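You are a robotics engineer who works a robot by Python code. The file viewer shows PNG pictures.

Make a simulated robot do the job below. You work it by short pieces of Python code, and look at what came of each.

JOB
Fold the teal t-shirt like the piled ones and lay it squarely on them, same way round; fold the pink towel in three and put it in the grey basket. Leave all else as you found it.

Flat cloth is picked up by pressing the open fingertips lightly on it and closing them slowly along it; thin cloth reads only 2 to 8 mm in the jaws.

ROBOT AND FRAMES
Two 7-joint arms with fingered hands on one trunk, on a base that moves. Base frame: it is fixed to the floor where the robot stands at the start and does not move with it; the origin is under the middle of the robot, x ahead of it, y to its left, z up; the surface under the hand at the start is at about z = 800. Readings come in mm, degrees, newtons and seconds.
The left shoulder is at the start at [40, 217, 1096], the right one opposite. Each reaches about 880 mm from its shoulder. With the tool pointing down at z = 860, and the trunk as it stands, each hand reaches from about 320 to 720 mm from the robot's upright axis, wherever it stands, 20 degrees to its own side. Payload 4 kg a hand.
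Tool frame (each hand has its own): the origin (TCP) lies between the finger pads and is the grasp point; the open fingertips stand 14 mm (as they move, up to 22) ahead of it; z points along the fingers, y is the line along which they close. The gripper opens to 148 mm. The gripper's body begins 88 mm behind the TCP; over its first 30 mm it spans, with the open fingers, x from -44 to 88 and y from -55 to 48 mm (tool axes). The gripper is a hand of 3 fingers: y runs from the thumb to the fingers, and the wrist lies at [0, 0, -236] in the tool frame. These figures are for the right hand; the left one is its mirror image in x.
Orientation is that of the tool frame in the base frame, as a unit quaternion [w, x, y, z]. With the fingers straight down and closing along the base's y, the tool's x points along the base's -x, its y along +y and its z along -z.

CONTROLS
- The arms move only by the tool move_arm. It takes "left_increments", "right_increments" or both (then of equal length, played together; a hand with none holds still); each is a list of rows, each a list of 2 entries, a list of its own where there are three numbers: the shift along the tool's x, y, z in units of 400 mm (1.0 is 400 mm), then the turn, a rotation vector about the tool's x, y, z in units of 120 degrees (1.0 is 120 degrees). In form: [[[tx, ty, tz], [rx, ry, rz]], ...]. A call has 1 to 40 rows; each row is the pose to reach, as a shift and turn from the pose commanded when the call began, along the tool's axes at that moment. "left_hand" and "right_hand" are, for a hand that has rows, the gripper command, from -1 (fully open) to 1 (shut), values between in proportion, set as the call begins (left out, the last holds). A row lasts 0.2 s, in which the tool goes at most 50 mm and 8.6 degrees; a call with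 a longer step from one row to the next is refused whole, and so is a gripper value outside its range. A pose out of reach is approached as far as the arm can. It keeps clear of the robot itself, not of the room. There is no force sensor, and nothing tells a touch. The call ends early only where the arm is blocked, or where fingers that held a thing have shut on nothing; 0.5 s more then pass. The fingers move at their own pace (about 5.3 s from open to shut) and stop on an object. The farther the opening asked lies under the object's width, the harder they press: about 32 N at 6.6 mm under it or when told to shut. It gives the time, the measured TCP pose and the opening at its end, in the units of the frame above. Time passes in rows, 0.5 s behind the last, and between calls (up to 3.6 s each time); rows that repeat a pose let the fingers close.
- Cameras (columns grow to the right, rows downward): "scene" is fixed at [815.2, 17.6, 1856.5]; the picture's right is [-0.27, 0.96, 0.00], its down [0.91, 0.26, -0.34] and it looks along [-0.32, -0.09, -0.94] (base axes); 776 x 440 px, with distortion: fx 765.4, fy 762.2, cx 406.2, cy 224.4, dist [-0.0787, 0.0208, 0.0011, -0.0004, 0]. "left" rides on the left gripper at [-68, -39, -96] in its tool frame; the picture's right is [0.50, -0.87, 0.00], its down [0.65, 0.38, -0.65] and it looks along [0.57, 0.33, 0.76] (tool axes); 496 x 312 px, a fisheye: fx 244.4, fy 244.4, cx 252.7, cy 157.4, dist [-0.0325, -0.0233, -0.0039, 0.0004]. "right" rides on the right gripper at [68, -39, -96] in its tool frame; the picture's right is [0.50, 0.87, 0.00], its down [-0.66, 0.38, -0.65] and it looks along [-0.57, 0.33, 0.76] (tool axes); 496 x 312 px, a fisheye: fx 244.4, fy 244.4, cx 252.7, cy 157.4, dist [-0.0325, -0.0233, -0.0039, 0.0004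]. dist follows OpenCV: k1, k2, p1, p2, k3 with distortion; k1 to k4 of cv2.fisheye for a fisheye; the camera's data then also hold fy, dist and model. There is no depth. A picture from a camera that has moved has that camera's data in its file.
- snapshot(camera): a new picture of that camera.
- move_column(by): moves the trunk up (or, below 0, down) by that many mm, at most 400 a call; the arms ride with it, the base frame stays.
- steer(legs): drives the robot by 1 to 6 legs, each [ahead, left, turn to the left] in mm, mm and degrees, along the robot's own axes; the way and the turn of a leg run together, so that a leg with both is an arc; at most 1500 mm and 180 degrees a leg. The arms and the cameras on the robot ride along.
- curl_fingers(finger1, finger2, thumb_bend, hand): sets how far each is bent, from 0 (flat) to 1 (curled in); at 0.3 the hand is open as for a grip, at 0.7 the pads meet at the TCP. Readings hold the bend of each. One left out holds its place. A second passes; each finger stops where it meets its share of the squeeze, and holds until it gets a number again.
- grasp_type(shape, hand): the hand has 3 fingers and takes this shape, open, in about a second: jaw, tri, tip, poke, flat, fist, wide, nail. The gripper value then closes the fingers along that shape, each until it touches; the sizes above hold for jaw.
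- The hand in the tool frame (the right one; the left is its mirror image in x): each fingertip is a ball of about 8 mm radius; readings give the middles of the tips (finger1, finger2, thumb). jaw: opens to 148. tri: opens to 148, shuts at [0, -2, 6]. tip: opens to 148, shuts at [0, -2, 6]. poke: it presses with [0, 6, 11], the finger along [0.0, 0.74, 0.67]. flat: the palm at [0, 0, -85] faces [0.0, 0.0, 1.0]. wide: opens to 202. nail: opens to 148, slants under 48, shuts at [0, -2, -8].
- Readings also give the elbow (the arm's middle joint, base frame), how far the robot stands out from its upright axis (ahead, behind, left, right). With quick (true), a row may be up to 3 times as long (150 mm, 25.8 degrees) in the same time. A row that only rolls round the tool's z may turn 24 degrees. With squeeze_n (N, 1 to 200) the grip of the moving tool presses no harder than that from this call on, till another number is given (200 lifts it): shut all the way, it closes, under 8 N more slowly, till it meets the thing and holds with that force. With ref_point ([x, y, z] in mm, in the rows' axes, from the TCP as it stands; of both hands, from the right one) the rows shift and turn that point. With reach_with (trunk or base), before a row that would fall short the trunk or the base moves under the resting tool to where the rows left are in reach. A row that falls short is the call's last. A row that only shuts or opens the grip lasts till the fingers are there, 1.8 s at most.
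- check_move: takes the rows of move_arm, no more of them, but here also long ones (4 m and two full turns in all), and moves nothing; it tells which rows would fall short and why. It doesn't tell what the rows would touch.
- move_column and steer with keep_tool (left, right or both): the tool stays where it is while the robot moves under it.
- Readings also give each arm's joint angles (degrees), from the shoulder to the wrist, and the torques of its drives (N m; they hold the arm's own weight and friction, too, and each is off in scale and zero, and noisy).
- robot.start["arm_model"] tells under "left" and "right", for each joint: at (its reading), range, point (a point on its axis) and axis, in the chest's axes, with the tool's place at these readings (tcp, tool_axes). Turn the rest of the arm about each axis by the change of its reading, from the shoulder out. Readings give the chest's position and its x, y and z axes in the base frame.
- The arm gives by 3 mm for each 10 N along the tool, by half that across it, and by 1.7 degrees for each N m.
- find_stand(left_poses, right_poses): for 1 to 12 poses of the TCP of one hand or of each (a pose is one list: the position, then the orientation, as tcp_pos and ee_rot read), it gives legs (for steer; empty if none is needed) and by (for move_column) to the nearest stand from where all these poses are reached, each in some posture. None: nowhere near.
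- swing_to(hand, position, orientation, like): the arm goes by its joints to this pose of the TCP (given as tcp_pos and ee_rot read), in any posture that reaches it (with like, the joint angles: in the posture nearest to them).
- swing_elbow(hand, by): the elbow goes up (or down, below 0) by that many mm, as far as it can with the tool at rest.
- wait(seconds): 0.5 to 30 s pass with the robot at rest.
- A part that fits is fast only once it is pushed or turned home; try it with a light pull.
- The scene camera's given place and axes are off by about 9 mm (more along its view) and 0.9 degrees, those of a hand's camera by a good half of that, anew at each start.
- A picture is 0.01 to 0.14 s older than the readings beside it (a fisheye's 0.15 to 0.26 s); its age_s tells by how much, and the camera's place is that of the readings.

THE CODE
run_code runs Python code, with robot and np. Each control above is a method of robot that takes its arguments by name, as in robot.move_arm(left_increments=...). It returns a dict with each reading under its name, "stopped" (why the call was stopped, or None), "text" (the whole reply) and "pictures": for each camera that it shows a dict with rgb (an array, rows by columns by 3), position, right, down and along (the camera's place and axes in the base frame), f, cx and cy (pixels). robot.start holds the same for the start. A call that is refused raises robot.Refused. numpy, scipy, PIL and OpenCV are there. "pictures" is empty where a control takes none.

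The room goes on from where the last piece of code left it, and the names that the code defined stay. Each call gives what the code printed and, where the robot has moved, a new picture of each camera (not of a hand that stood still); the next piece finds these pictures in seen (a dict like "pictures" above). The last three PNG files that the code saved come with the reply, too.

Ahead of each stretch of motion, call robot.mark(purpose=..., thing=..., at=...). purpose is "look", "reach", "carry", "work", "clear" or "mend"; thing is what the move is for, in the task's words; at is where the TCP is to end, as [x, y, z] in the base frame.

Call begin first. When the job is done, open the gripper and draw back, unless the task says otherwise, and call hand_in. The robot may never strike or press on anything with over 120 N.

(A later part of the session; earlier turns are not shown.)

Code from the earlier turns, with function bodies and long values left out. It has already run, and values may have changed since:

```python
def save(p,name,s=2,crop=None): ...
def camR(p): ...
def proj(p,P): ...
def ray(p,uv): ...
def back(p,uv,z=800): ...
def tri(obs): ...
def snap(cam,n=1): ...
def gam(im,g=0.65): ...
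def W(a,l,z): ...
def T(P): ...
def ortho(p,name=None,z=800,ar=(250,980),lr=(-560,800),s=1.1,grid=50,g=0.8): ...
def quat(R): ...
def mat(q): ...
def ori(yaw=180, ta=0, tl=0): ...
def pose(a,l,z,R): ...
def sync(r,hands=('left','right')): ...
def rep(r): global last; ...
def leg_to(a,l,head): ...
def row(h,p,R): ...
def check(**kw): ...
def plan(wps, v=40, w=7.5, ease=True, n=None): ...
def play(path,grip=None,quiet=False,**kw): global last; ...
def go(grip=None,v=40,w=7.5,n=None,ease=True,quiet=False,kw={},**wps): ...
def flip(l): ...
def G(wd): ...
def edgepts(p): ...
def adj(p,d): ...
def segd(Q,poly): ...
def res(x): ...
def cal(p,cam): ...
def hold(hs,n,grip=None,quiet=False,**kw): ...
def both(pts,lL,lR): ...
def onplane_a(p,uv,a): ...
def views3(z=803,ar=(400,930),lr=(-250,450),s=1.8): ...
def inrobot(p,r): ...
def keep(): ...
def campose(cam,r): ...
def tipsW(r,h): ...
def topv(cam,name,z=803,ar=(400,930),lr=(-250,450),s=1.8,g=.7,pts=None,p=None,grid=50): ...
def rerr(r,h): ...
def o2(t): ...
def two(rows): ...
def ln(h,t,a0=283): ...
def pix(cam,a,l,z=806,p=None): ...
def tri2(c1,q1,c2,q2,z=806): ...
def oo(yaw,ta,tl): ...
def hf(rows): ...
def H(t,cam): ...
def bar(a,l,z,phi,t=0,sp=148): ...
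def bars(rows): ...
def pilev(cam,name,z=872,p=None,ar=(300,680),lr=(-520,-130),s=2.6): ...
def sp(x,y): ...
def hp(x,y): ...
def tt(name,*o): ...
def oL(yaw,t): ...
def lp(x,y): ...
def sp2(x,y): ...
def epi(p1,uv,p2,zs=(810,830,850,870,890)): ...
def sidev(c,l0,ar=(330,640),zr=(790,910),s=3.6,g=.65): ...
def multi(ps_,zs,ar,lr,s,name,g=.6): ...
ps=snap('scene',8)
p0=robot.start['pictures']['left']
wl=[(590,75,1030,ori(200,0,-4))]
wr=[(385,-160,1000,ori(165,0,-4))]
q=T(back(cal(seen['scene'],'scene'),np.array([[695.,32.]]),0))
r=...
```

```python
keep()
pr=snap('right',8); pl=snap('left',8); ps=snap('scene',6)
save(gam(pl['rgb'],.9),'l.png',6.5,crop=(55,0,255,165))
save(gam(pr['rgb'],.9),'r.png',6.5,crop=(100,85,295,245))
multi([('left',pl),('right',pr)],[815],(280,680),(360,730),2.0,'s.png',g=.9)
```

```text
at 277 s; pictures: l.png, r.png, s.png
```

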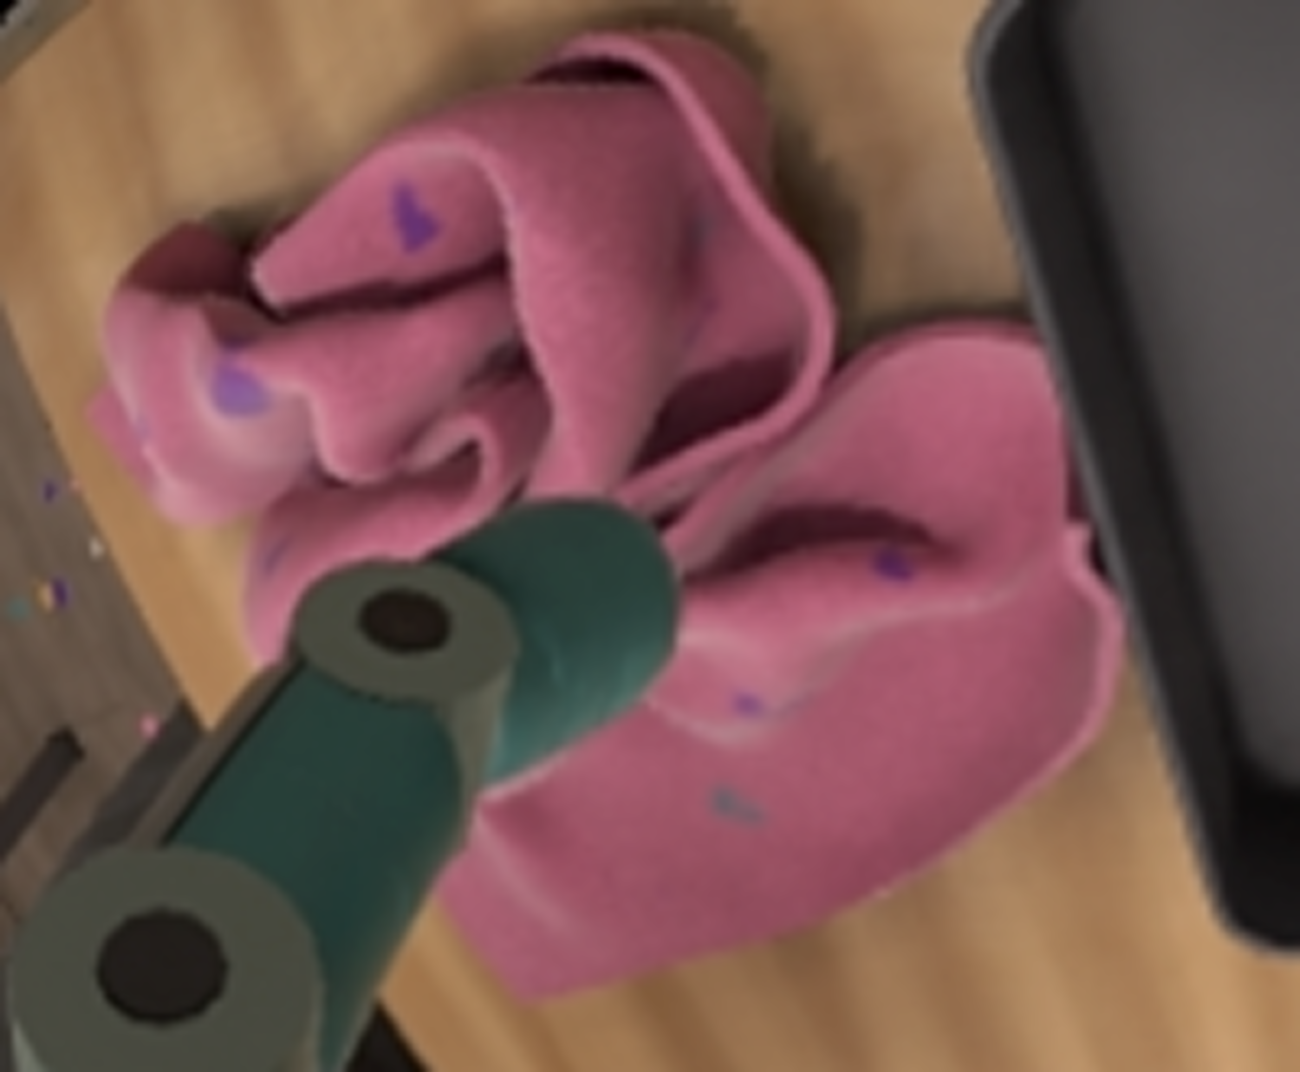

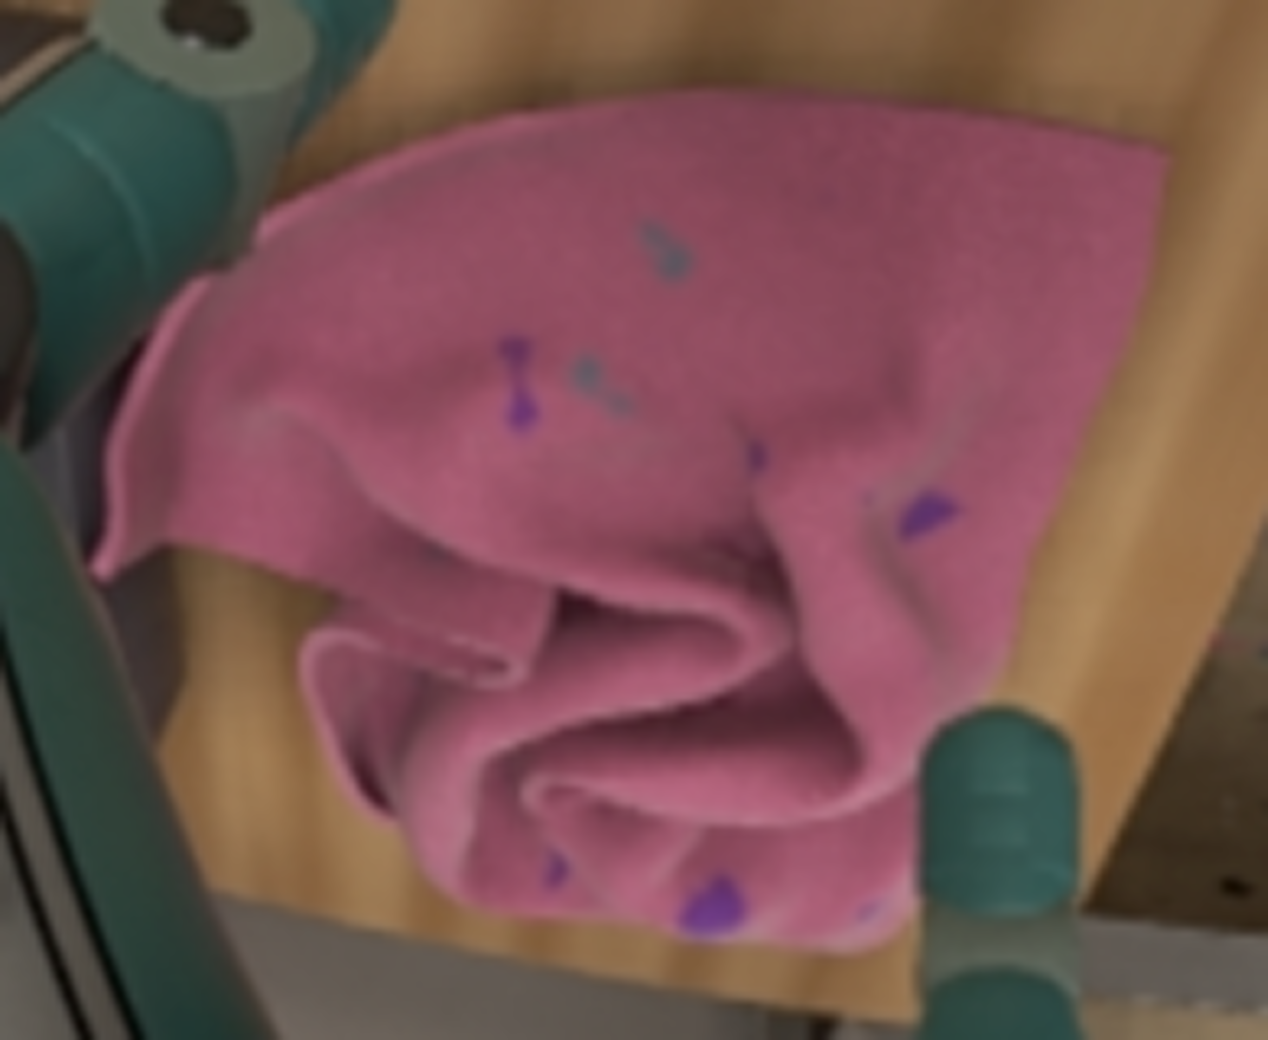

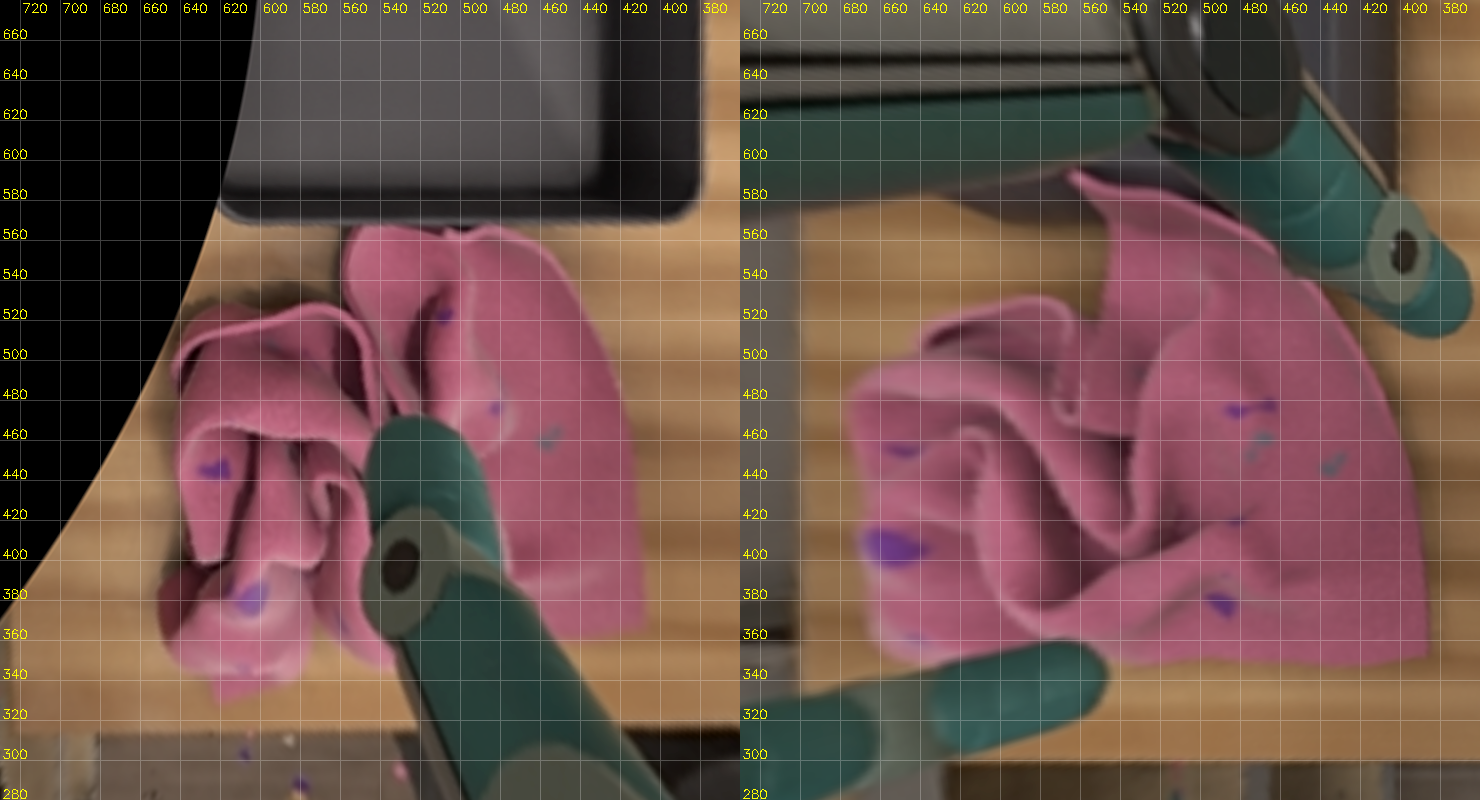

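```python
cl=cal(pl,'left'); cr=cal(pr,'right'); cs=cal(ps,'scene')
tt('C1',(cl,np.array([55+527/6.5,1000/6.5])),(cr,np.array([100+1172/6.5,85+152/6.5])),(cs,np.array([560+420/5.5,270+133/5.5])))
tt('C2',(cl,np.array([55+1072/6.5,522/6.5])),(cr,np.array([100+100/6.5,85+578/6.5])))
tt('spot',(cl,np.array([55+240/6.5,390/6.5])),(cr,np.array([100+715/6.5,85+910/6.5])),(cs,np.array([560+1120/5.5,270+788/5.5])))
save(gam(pl['rgb'],.55),'l.png',4.5,crop=(190,0,480,170))
save(gam(pr['rgb'],.55),'r.png',6,crop=(0,60,190,240))
multi([('left',pl),('right',pr)],[805,850,870],(540,940),(370,700),1.3,'s.png',g=.55)
print(T(np.array(cl['position'])),T(np.array(cr['position'])))
```

```text
C1 [349. 393. 796.] [[-1.7, 0.0], [-1.6, -1.3], [-0.7, -0.1]]
C2 [571. 526. 853.] [[-1.1, -0.3], [-0.7, -0.5]]
spot [409. 607. 848.] [[-0.4, 0.8], [-0.5, -1.1], [1.4, 0.5]]
[ 634.0710257   643.15497752 1117.13964433] [ 428.41877883  263.07145968 1103.60434816]
at 277 s; pictures: l.png, r.png, s.png
```

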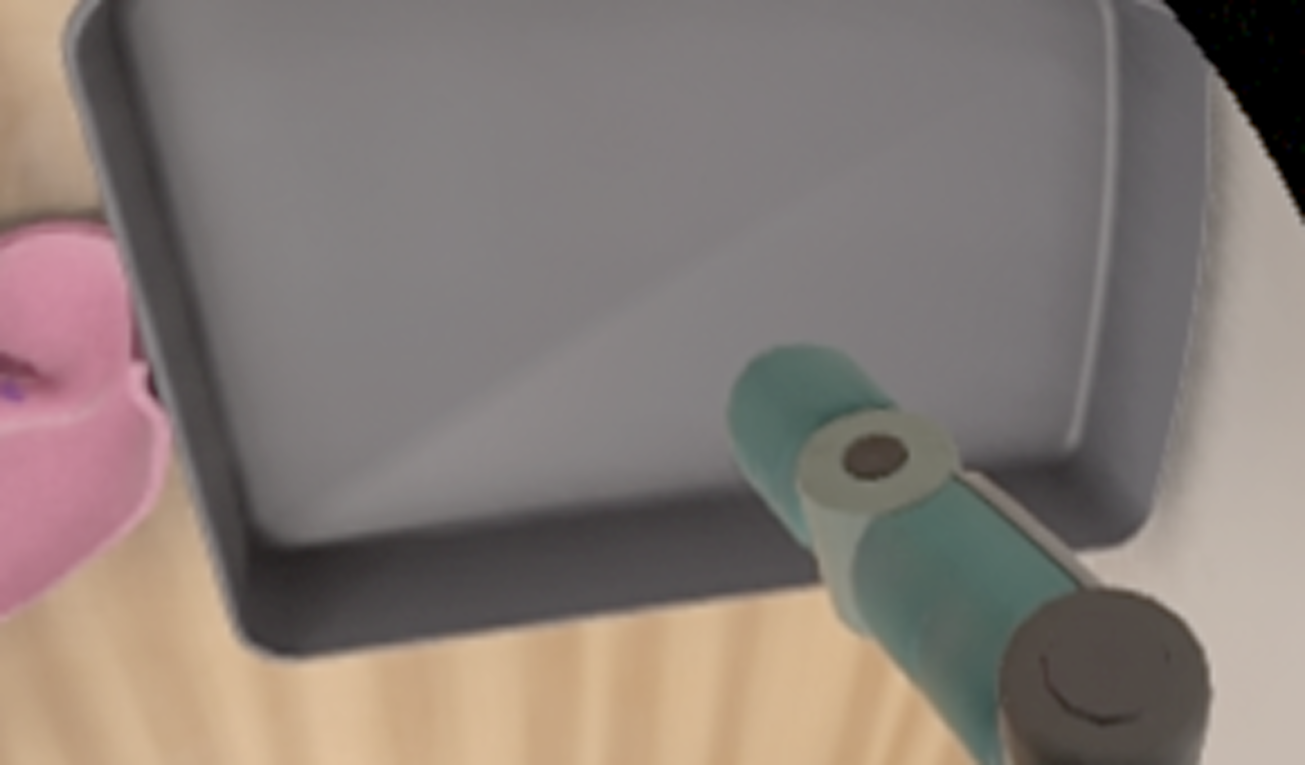

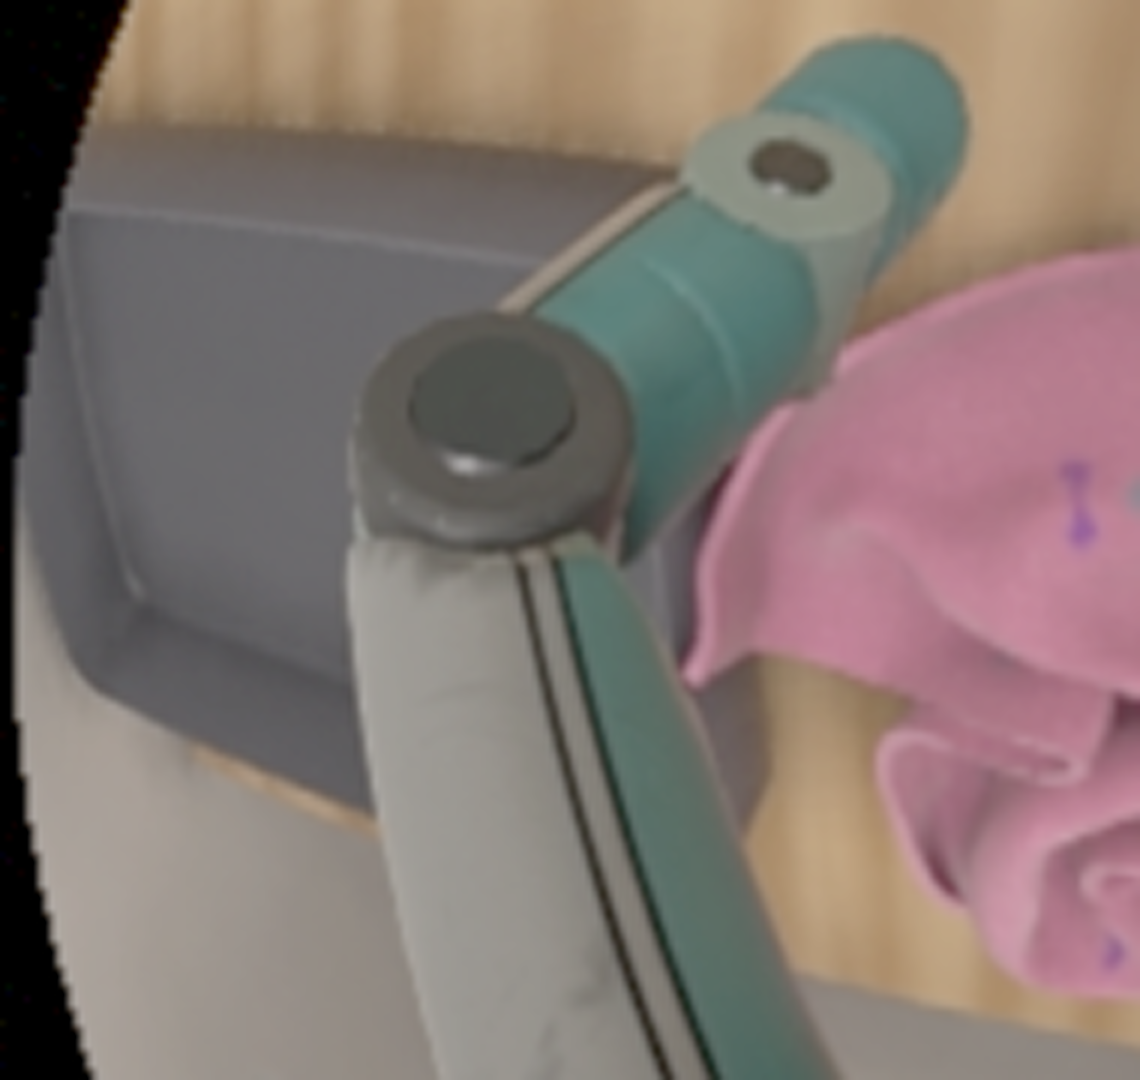

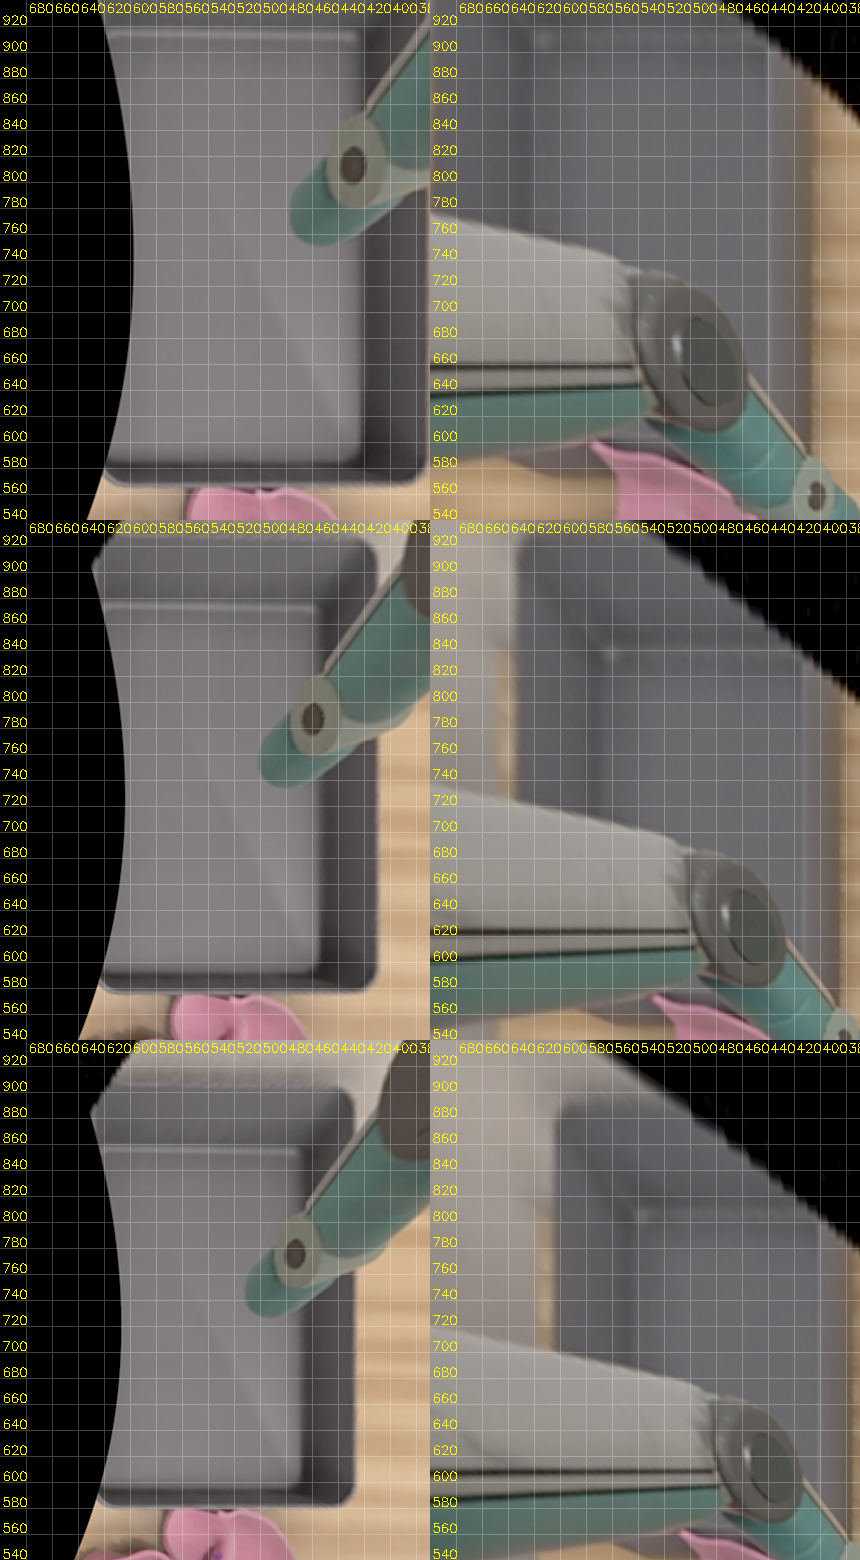

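```python
robot.mark(purpose="reach",thing="pink towel",at=W(354,395,813).round().tolist())
wr=[(375,372,915,ori(125)),(354,395,850,ori(105))]
r0=check(right=wr+[(354,395,812,ori(105)),(368,409,812,ori(105))])
if r0['text'].startswith('every'):
    r=go(right=wr,v=[35,22],w=8,grip=G(44))
```

```text
every row is in reach
right fingertips at the last pose, as now bent (base frame): [[431.0, 302.0, 806.0], [539.0, 293.0, 806.0], [478.0, 203.0, 806.0]]
t 279.1 stopped None base [81.7, 202.0, -19.5] chest z 1095.0
  left [ 614.5  565.8 1030. ] err [ 0.5  1.9 -0.7] 0.2 w 108.4 bend [0.4, 0.4, 0.41] tips [[567.0, 606.0, 1021.0], [604.0, 502.0, 1029.0], [674.0, 586.0, 1022.0]]
     j [111.1, 36.5, -99.9, 52.7, -119.3, 126.6, -8.2] tq [20.27, -2.94, 4.89, -1.38, -0.04, -0.15, 0.08] elb [ 341.  626. 1203.]
  right [353.9 397.3 849.2] err [-0.1  2.3 -0.8] 0.2 w 44.3 bend [0.58, 0.58, 0.58] tips [[325.0, 405.0, 843.0], [375.0, 419.0, 843.0], [362.0, 369.0, 843.0]]
     j [96.4, -15.0, -97.7, 91.3, -113.5, 96.6, 151.2] tq [22.61, 2.69, 7.49, -1.79, 0.07, -0.02, -0.25] elb [ 393.  123. 1130.]
at 279 s; pictures: scene, right
```

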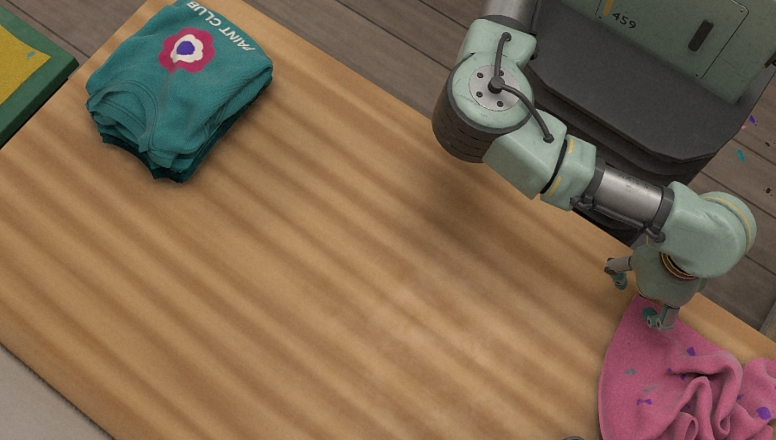

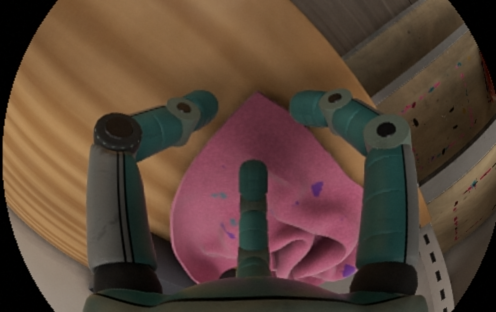

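```python
keep()
topv('right','r.png',z=804,ar=(300,440),lr=(340,480),s=6,grid=20)
print(T(back(cal(seen['right'],'right'),np.array([[258.,92.]]),804)))
```

```text
[346.11259219 394.74367745 804.        ]
at 279 s; pictures: r.png
```

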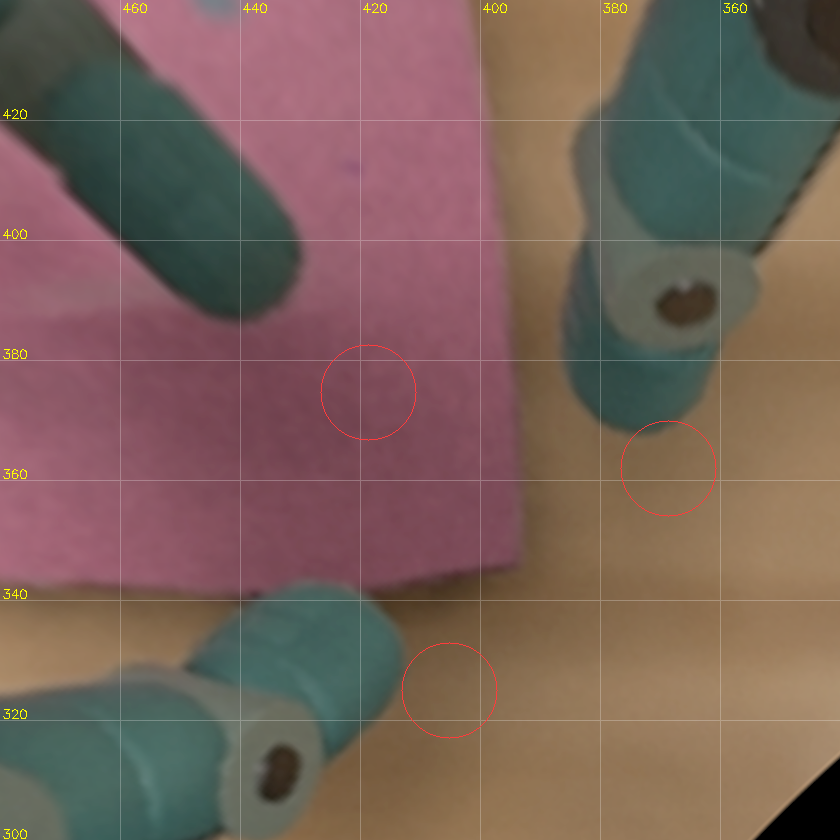

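```python
go(right=[(350,396,812.5,ori(105))],v=13)
go(right=[(363.5,410.5,812.5,ori(105))],n=8,ease=False,grip=1)
```

```text
t 280.4 stopped None base [81.8, 202.0, -19.5] chest z 1095.1
  left [ 614.2  565.7 1030.3] err [ 0.1  1.7 -0.4] 0.2 w 108.4 bend [0.4, 0.4, 0.41] tips [[566.0, 606.0, 1022.0], [604.0, 502.0, 1029.0], [673.0, 586.0, 1023.0]]
     j [111.1, 36.5, -99.8, 52.7, -119.2, 126.6, -8.2] tq [19.46, -3.2, 4.17, -2.12, -0.05, -0.1, 0.05] elb [ 341.  626. 1203.]
  right [350.4 398.4 815.3] err [0.4 2.4 2.8] 0.4 w 44.9 bend [0.58, 0.59, 0.58] tips [[322.0, 406.0, 809.0], [372.0, 419.0, 811.0], [358.0, 370.0, 809.0]]
     j [92.7, -15.5, -100.5, 91.5, -116.4, 93.9, 153.5] tq [17.94, 0.96, 4.78, -1.0, 0.47, 0.12, -0.18] elb [ 394.  125. 1107.]
t 282.6 stopped None base [81.7, 202.0, -19.5] chest z 1095.0
  left [ 614.1  566.  1029.9] err [ 0.1  2.1 -0.8] 0.2 w 108.4 bend [0.4, 0.4, 0.41] tips [[566.0, 606.0, 1021.0], [604.0, 502.0, 1029.0], [673.0, 586.0, 1022.0]]
     j [111.1, 36.4, -99.9, 52.4, -119.2, 126.6, -8.4] tq [20.63, -3.01, 4.62, -1.5, -0.1, -0.08, 0.11] elb [ 343.  625. 1203.]
  right [363.2 412.2 816. ] err [-0.3  1.7  3.5] 0.1 w 2.0 bend [0.68, 0.68, 0.7] tips [[353.0, 415.0, 810.0], [372.0, 421.0, 811.0], [366.0, 402.0, 809.0]]
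     j [92.8, -17.6, -100.7, 85.6, -115.0, 94.2, 149.5] tq [17.46, 0.66, 4.11, -2.37, -0.18, -0.36, -0.24] elb [ 389.  137. 1107.]
at 283 s; pictures: scene, right
```

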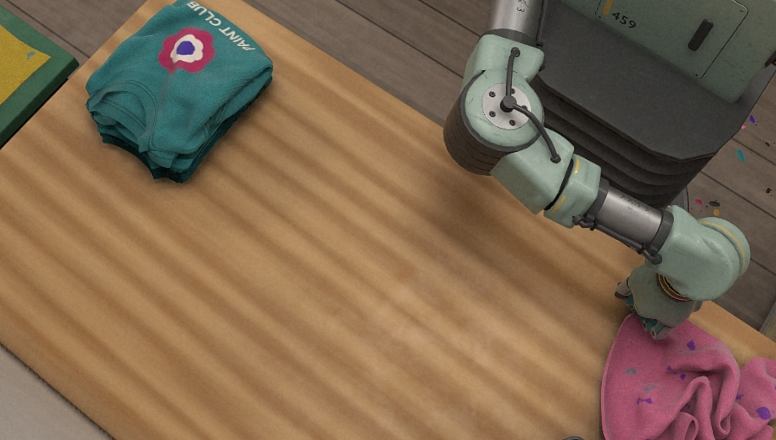

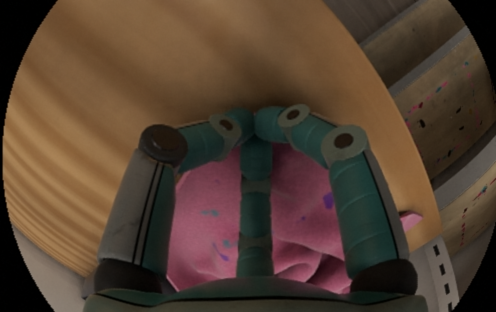

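```python
keep()
pr=snap('right',5); pl=snap('left',5); ps=snap('scene',5)
save(gam(pr['rgb'],.6),'r.png',6,crop=(160,80,350,230))
save(gam(ps['rgb'],.7),'s.png',6,crop=(580,270,776,440))
save(gam(pl['rgb'],.8),'l.png',6,crop=(55,0,255,185))
```

```text
at 283 s; pictures: r.png, s.png, l.png
```

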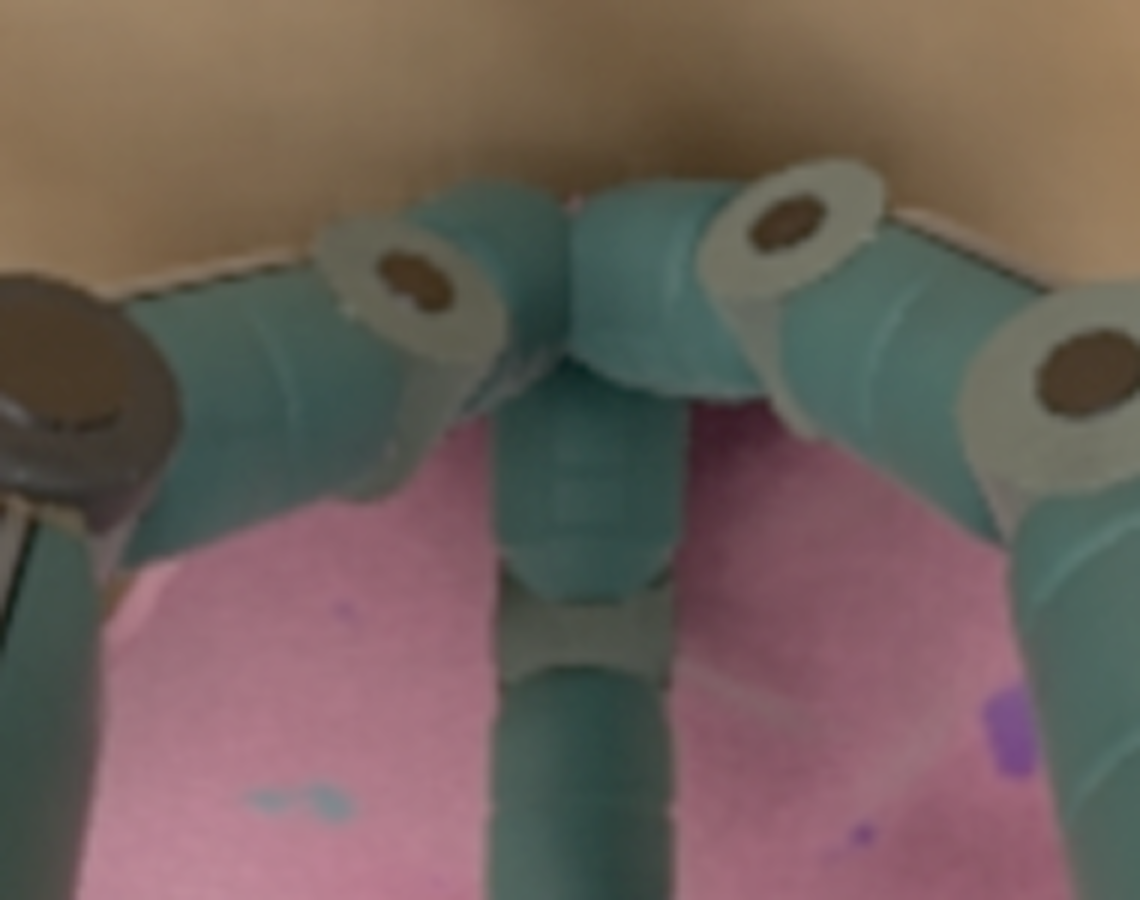

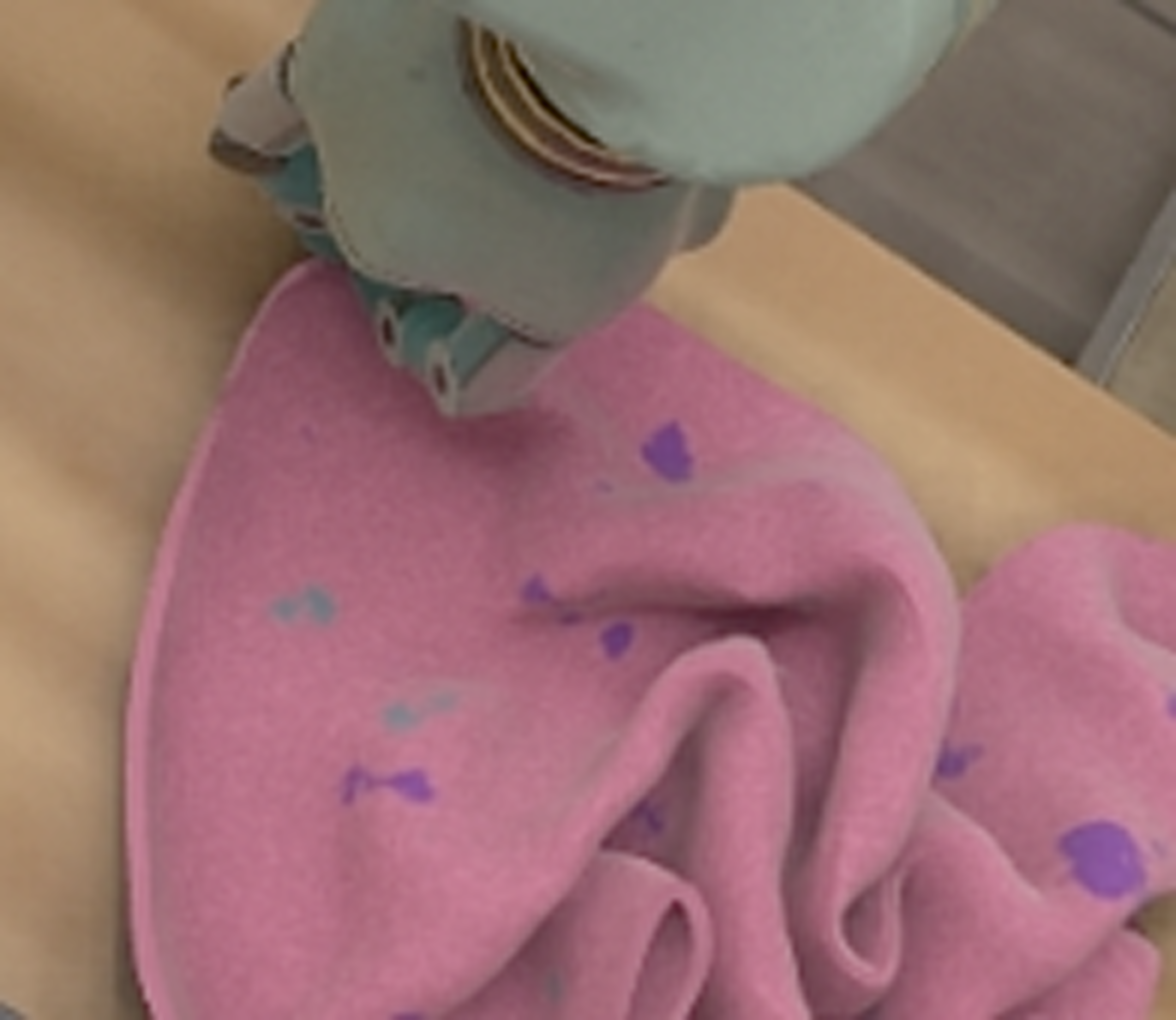

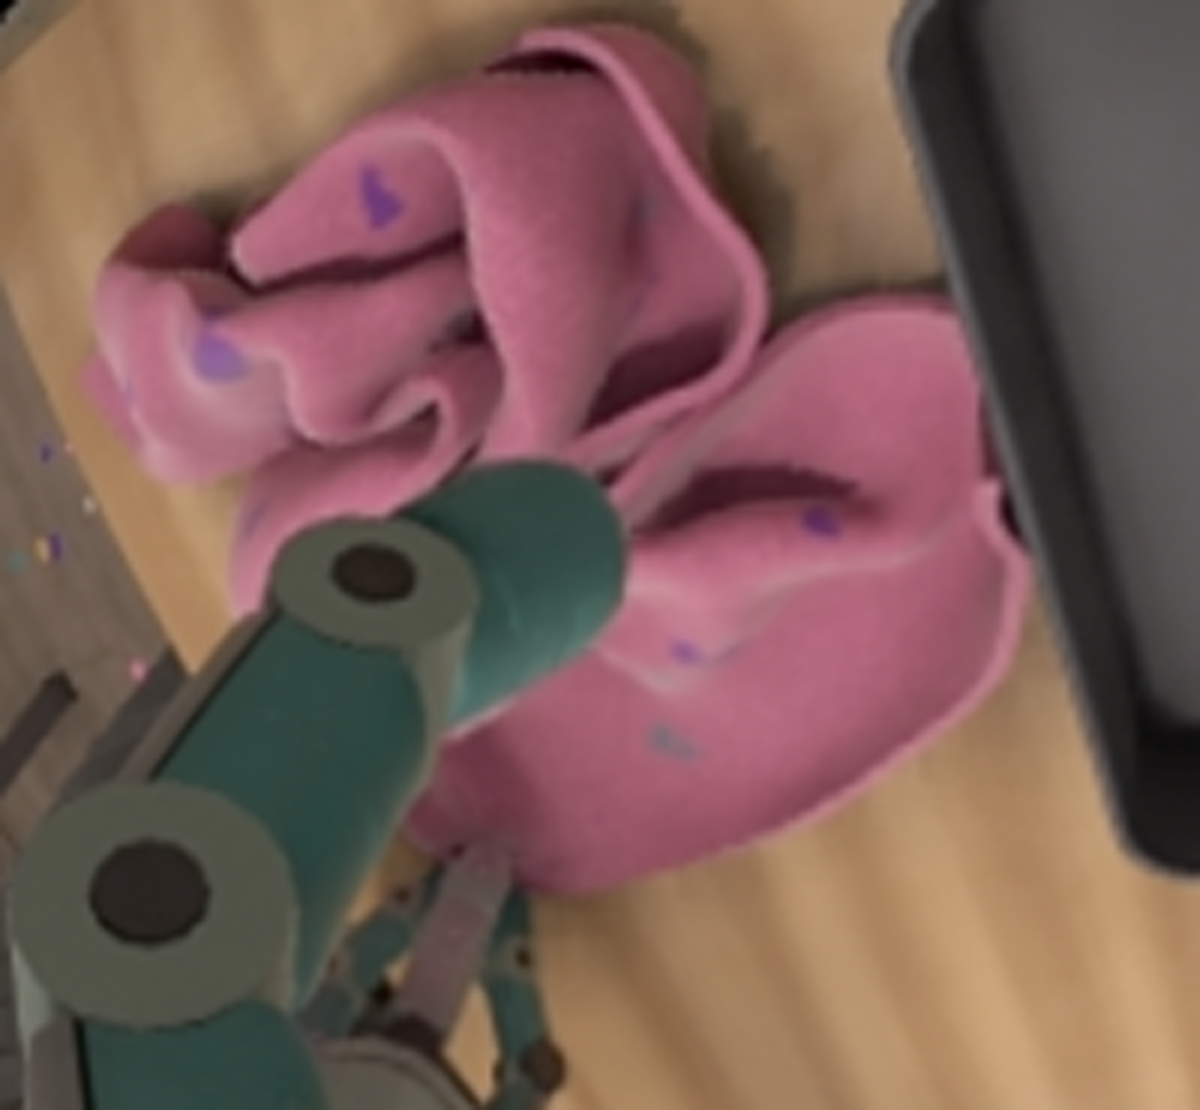

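```python
robot.mark(purpose="work",thing="pink towel",at=W(368,375,845).round().tolist())
r=go(right=[(364,405,830,ori(106)),(368,375,848,ori(110))],v=14)
pr=snap('right',3); ps=snap('scene',3)
save(gam(pr['rgb'],.6),'r.png',6,crop=(160,80,350,230))
save(gam(ps['rgb'],.7),'s.png',5,crop=(540,240,776,440))
```

```text
t 284.5 stopped None base [81.7, 202.0, -19.5] chest z 1095.0
  left [ 614.4  565.8 1030. ] err [ 0.4  1.8 -0.7] 0.2 w 108.4 bend [0.4, 0.4, 0.41] tips [[567.0, 606.0, 1021.0], [604.0, 502.0, 1029.0], [674.0, 586.0, 1022.0]]
     j [111.1, 36.5, -99.9, 52.7, -119.2, 126.6, -8.3] tq [20.05, -2.87, 4.86, -1.55, -0.04, -0.06, 0.03] elb [ 341.  626. 1203.]
  right [367.8 376.5 847.7] err [-0.2  1.5 -0.3] 0.3 w 1.2 bend [0.71, 0.71, 0.7] tips [[362.0, 378.0, 843.0], [371.0, 383.0, 844.0], [370.0, 371.0, 843.0]]
     j [96.8, -11.6, -98.7, 93.3, -112.9, 95.5, 145.3] tq [23.8, 2.05, 7.28, -2.6, 0.15, 0.04, -0.25] elb [ 400.  102. 1133.]
at 285 s; pictures: scene, right, r.png, s.png
```

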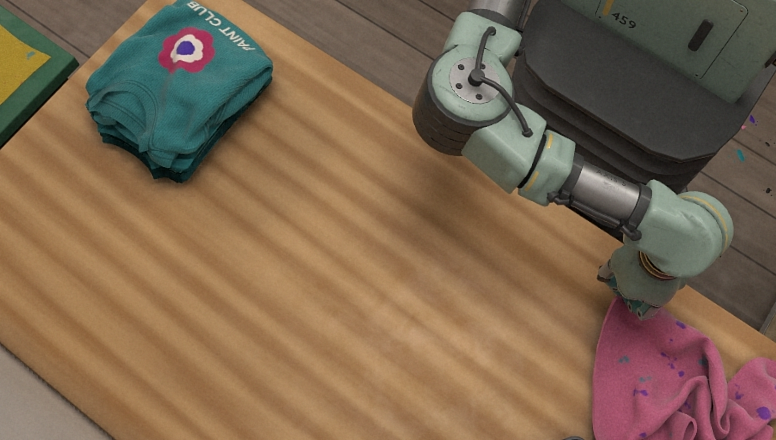

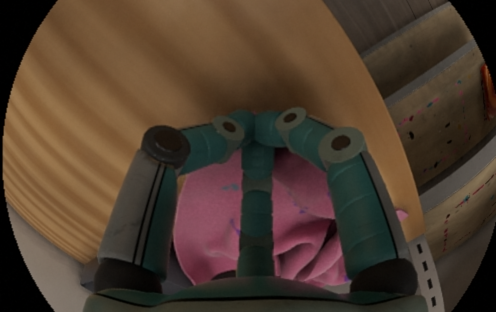

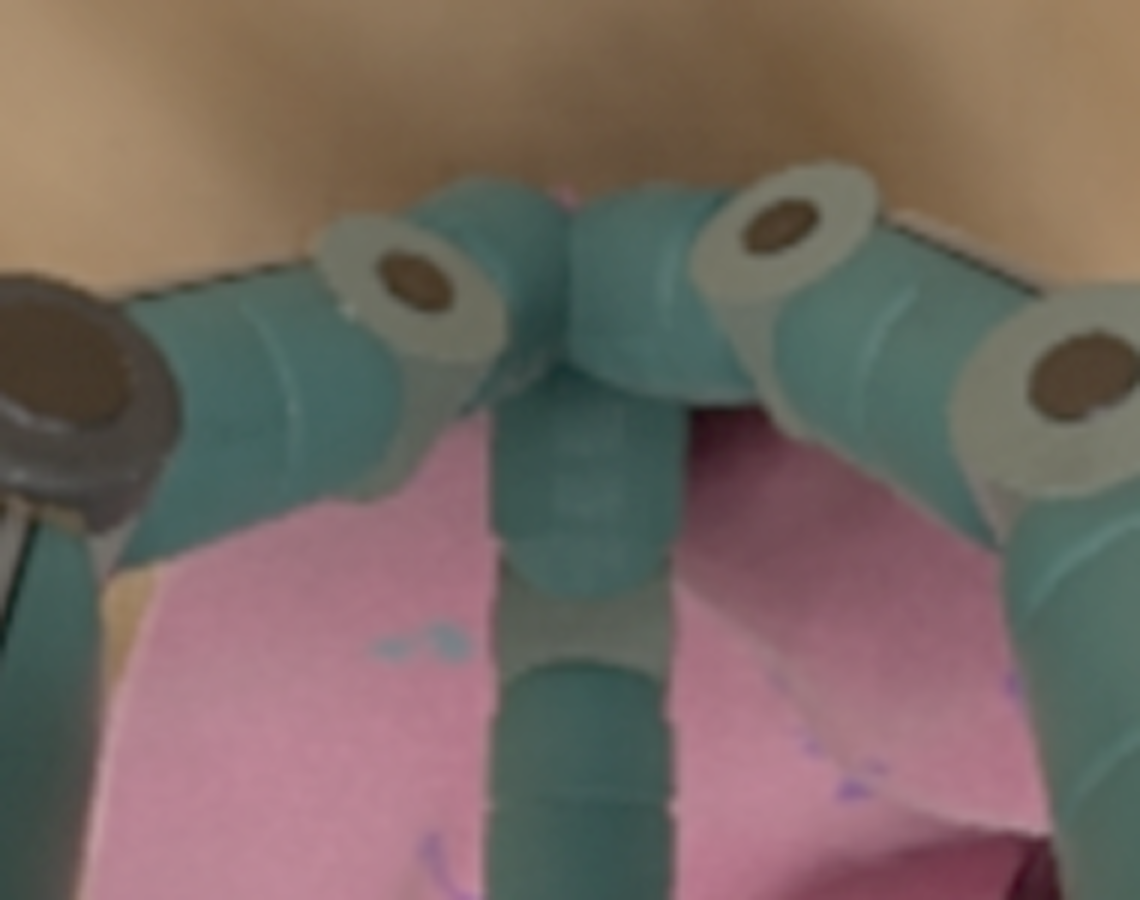

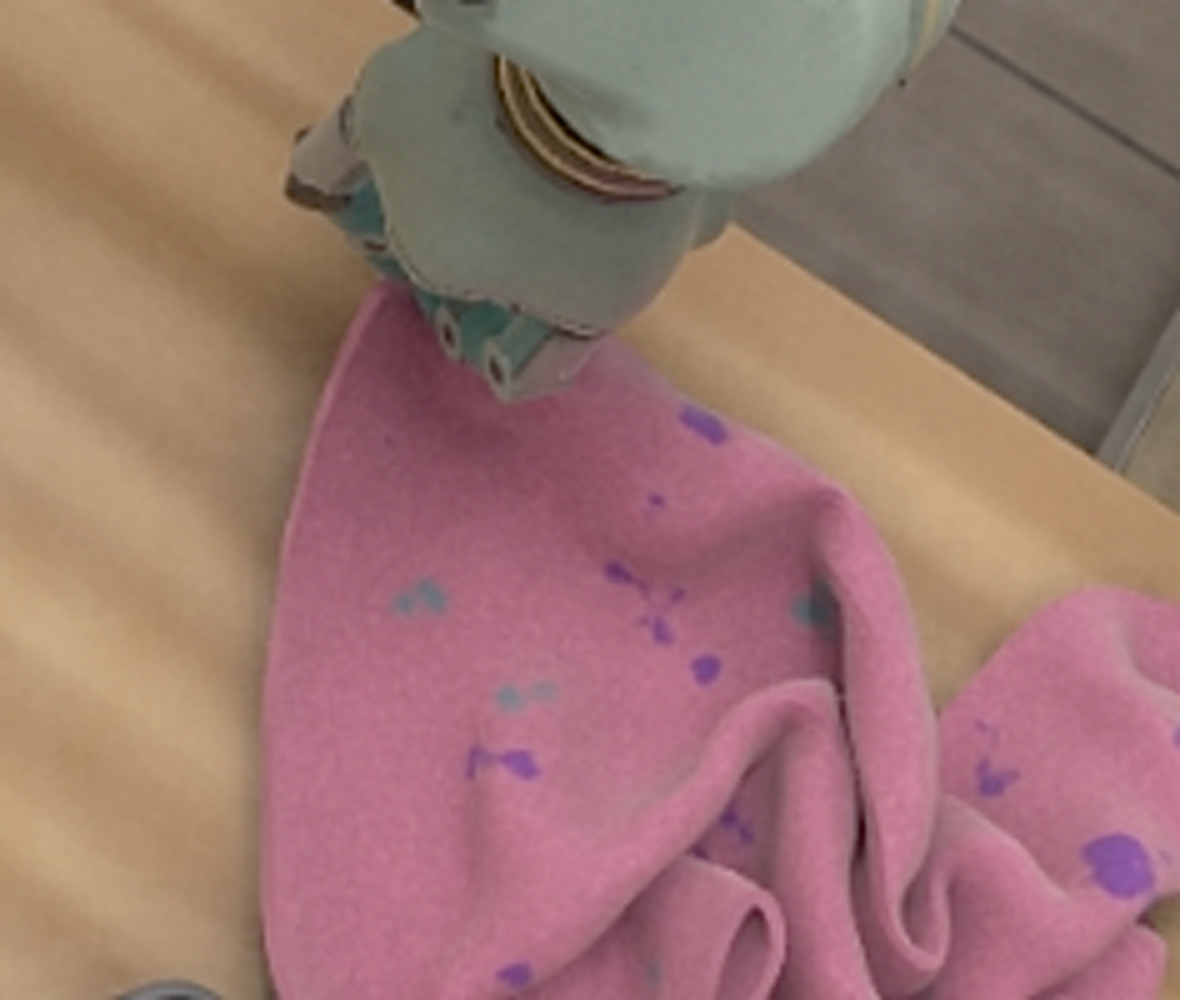

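```python
robot.mark(purpose="work",thing="pink towel",at=W(385,40,845).round().tolist())
wr=[(378,220,848,ori(132)),(385,40,845,ori(160))]
wl=[(600,530,1020,ori(185,0,-3)),(580,470,1005,ori(165,0,0))]
r0=check(left=wl,right=wr)
r=go(left=wl,right=wr,v=34,grip={'left':G(70)})
ps=snap('scene',3)
topv('scene','s.png',z=806,ar=(280,700),lr=(-50,680),s=1.8,p=ps,g=.8)
```

```text
every row is in reach
left fingertips at the last pose, as now bent (base frame): [[707.0, 316.0, 998.0], [646.0, 226.0, 999.0], [755.0, 218.0, 999.0]]
right fingertips at the last pose, as now bent (base frame): [[371.0, -90.0, 840.0], [375.0, -81.0, 842.0], [381.0, -92.0, 840.0]]
STOPPED clock: 287.4
left_tcp_pos: [703.1, 252.7, 1004.1]
left_ee_rot: [0.0, -0.469, 0.883, 0.0]
left_width: 68.5
left_shape: jaw
left_bend: [0.51, 0.51, 0.51]
left_fingertips: [[-37.8, 21.0, 5.9], [38.0, 21.1, 6.1], [0.1, -43.5, 5.4]]
left_joint angles: [109.8, 36.2, -97.7, 76.1, -117.0, 120.7, -16.3]
left_joint torques: [19.7, -1.98, 6.03, -1.75, -0.02, -0.14, 0.07]
left_elbow: [532.0, 475.0, 1198.1]
right_tcp_pos: [376.6, -88.4, 845.1]
right_ee_rot: [0.0, -0.427, 0.904, 0.001]
right_width: 0.0
right_shape: jaw
right_bend: [0.7, 0.69, 0.7]
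right_fingertips: [[5.9, 4.9, 7.0], [-8.3, 3.9, 7.0], [-0.6,
t 287.4 stopped stopped in row 11 (right hand): the held thing left the tool; the commanded pose is now the measured one base [81.7, 202.0, -19.5] chest z 1095.0
  left [ 580.1  470.9 1004.1] err [ 0.1  0.9 -0.9] 0.2 w 68.5 bend [0.51, 0.51, 0.51] tips [[569.0, 513.0, 998.0], [550.0, 440.0, 998.0], [622.0, 460.0, 999.0]]
     j [109.8, 36.2, -97.7, 76.1, -117.0, 120.7, -16.3] tq [19.7, -1.98, 6.03, -1.75, -0.02, -0.14, 0.07] elb [ 345.  624. 1198.]
  right [384.7  41.  845.1] err [-0.3  1.   0.1] 0.2 w 0.0 bend [0.7, 0.69, 0.7] tips [[378.0, 37.0, 838.0], [384.0, 50.0, 838.0], [391.0, 39.0, 838.0]]
     j [106.3, 41.6, -113.7, 130.6, -114.1, 86.0, 81.5] tq [21.2, -1.81, 6.12, -2.08, -0.13, 0.11, -0.16] elb [ 332. -223. 1166.]
at 287 s; pictures: scene, right, left, s.png
```

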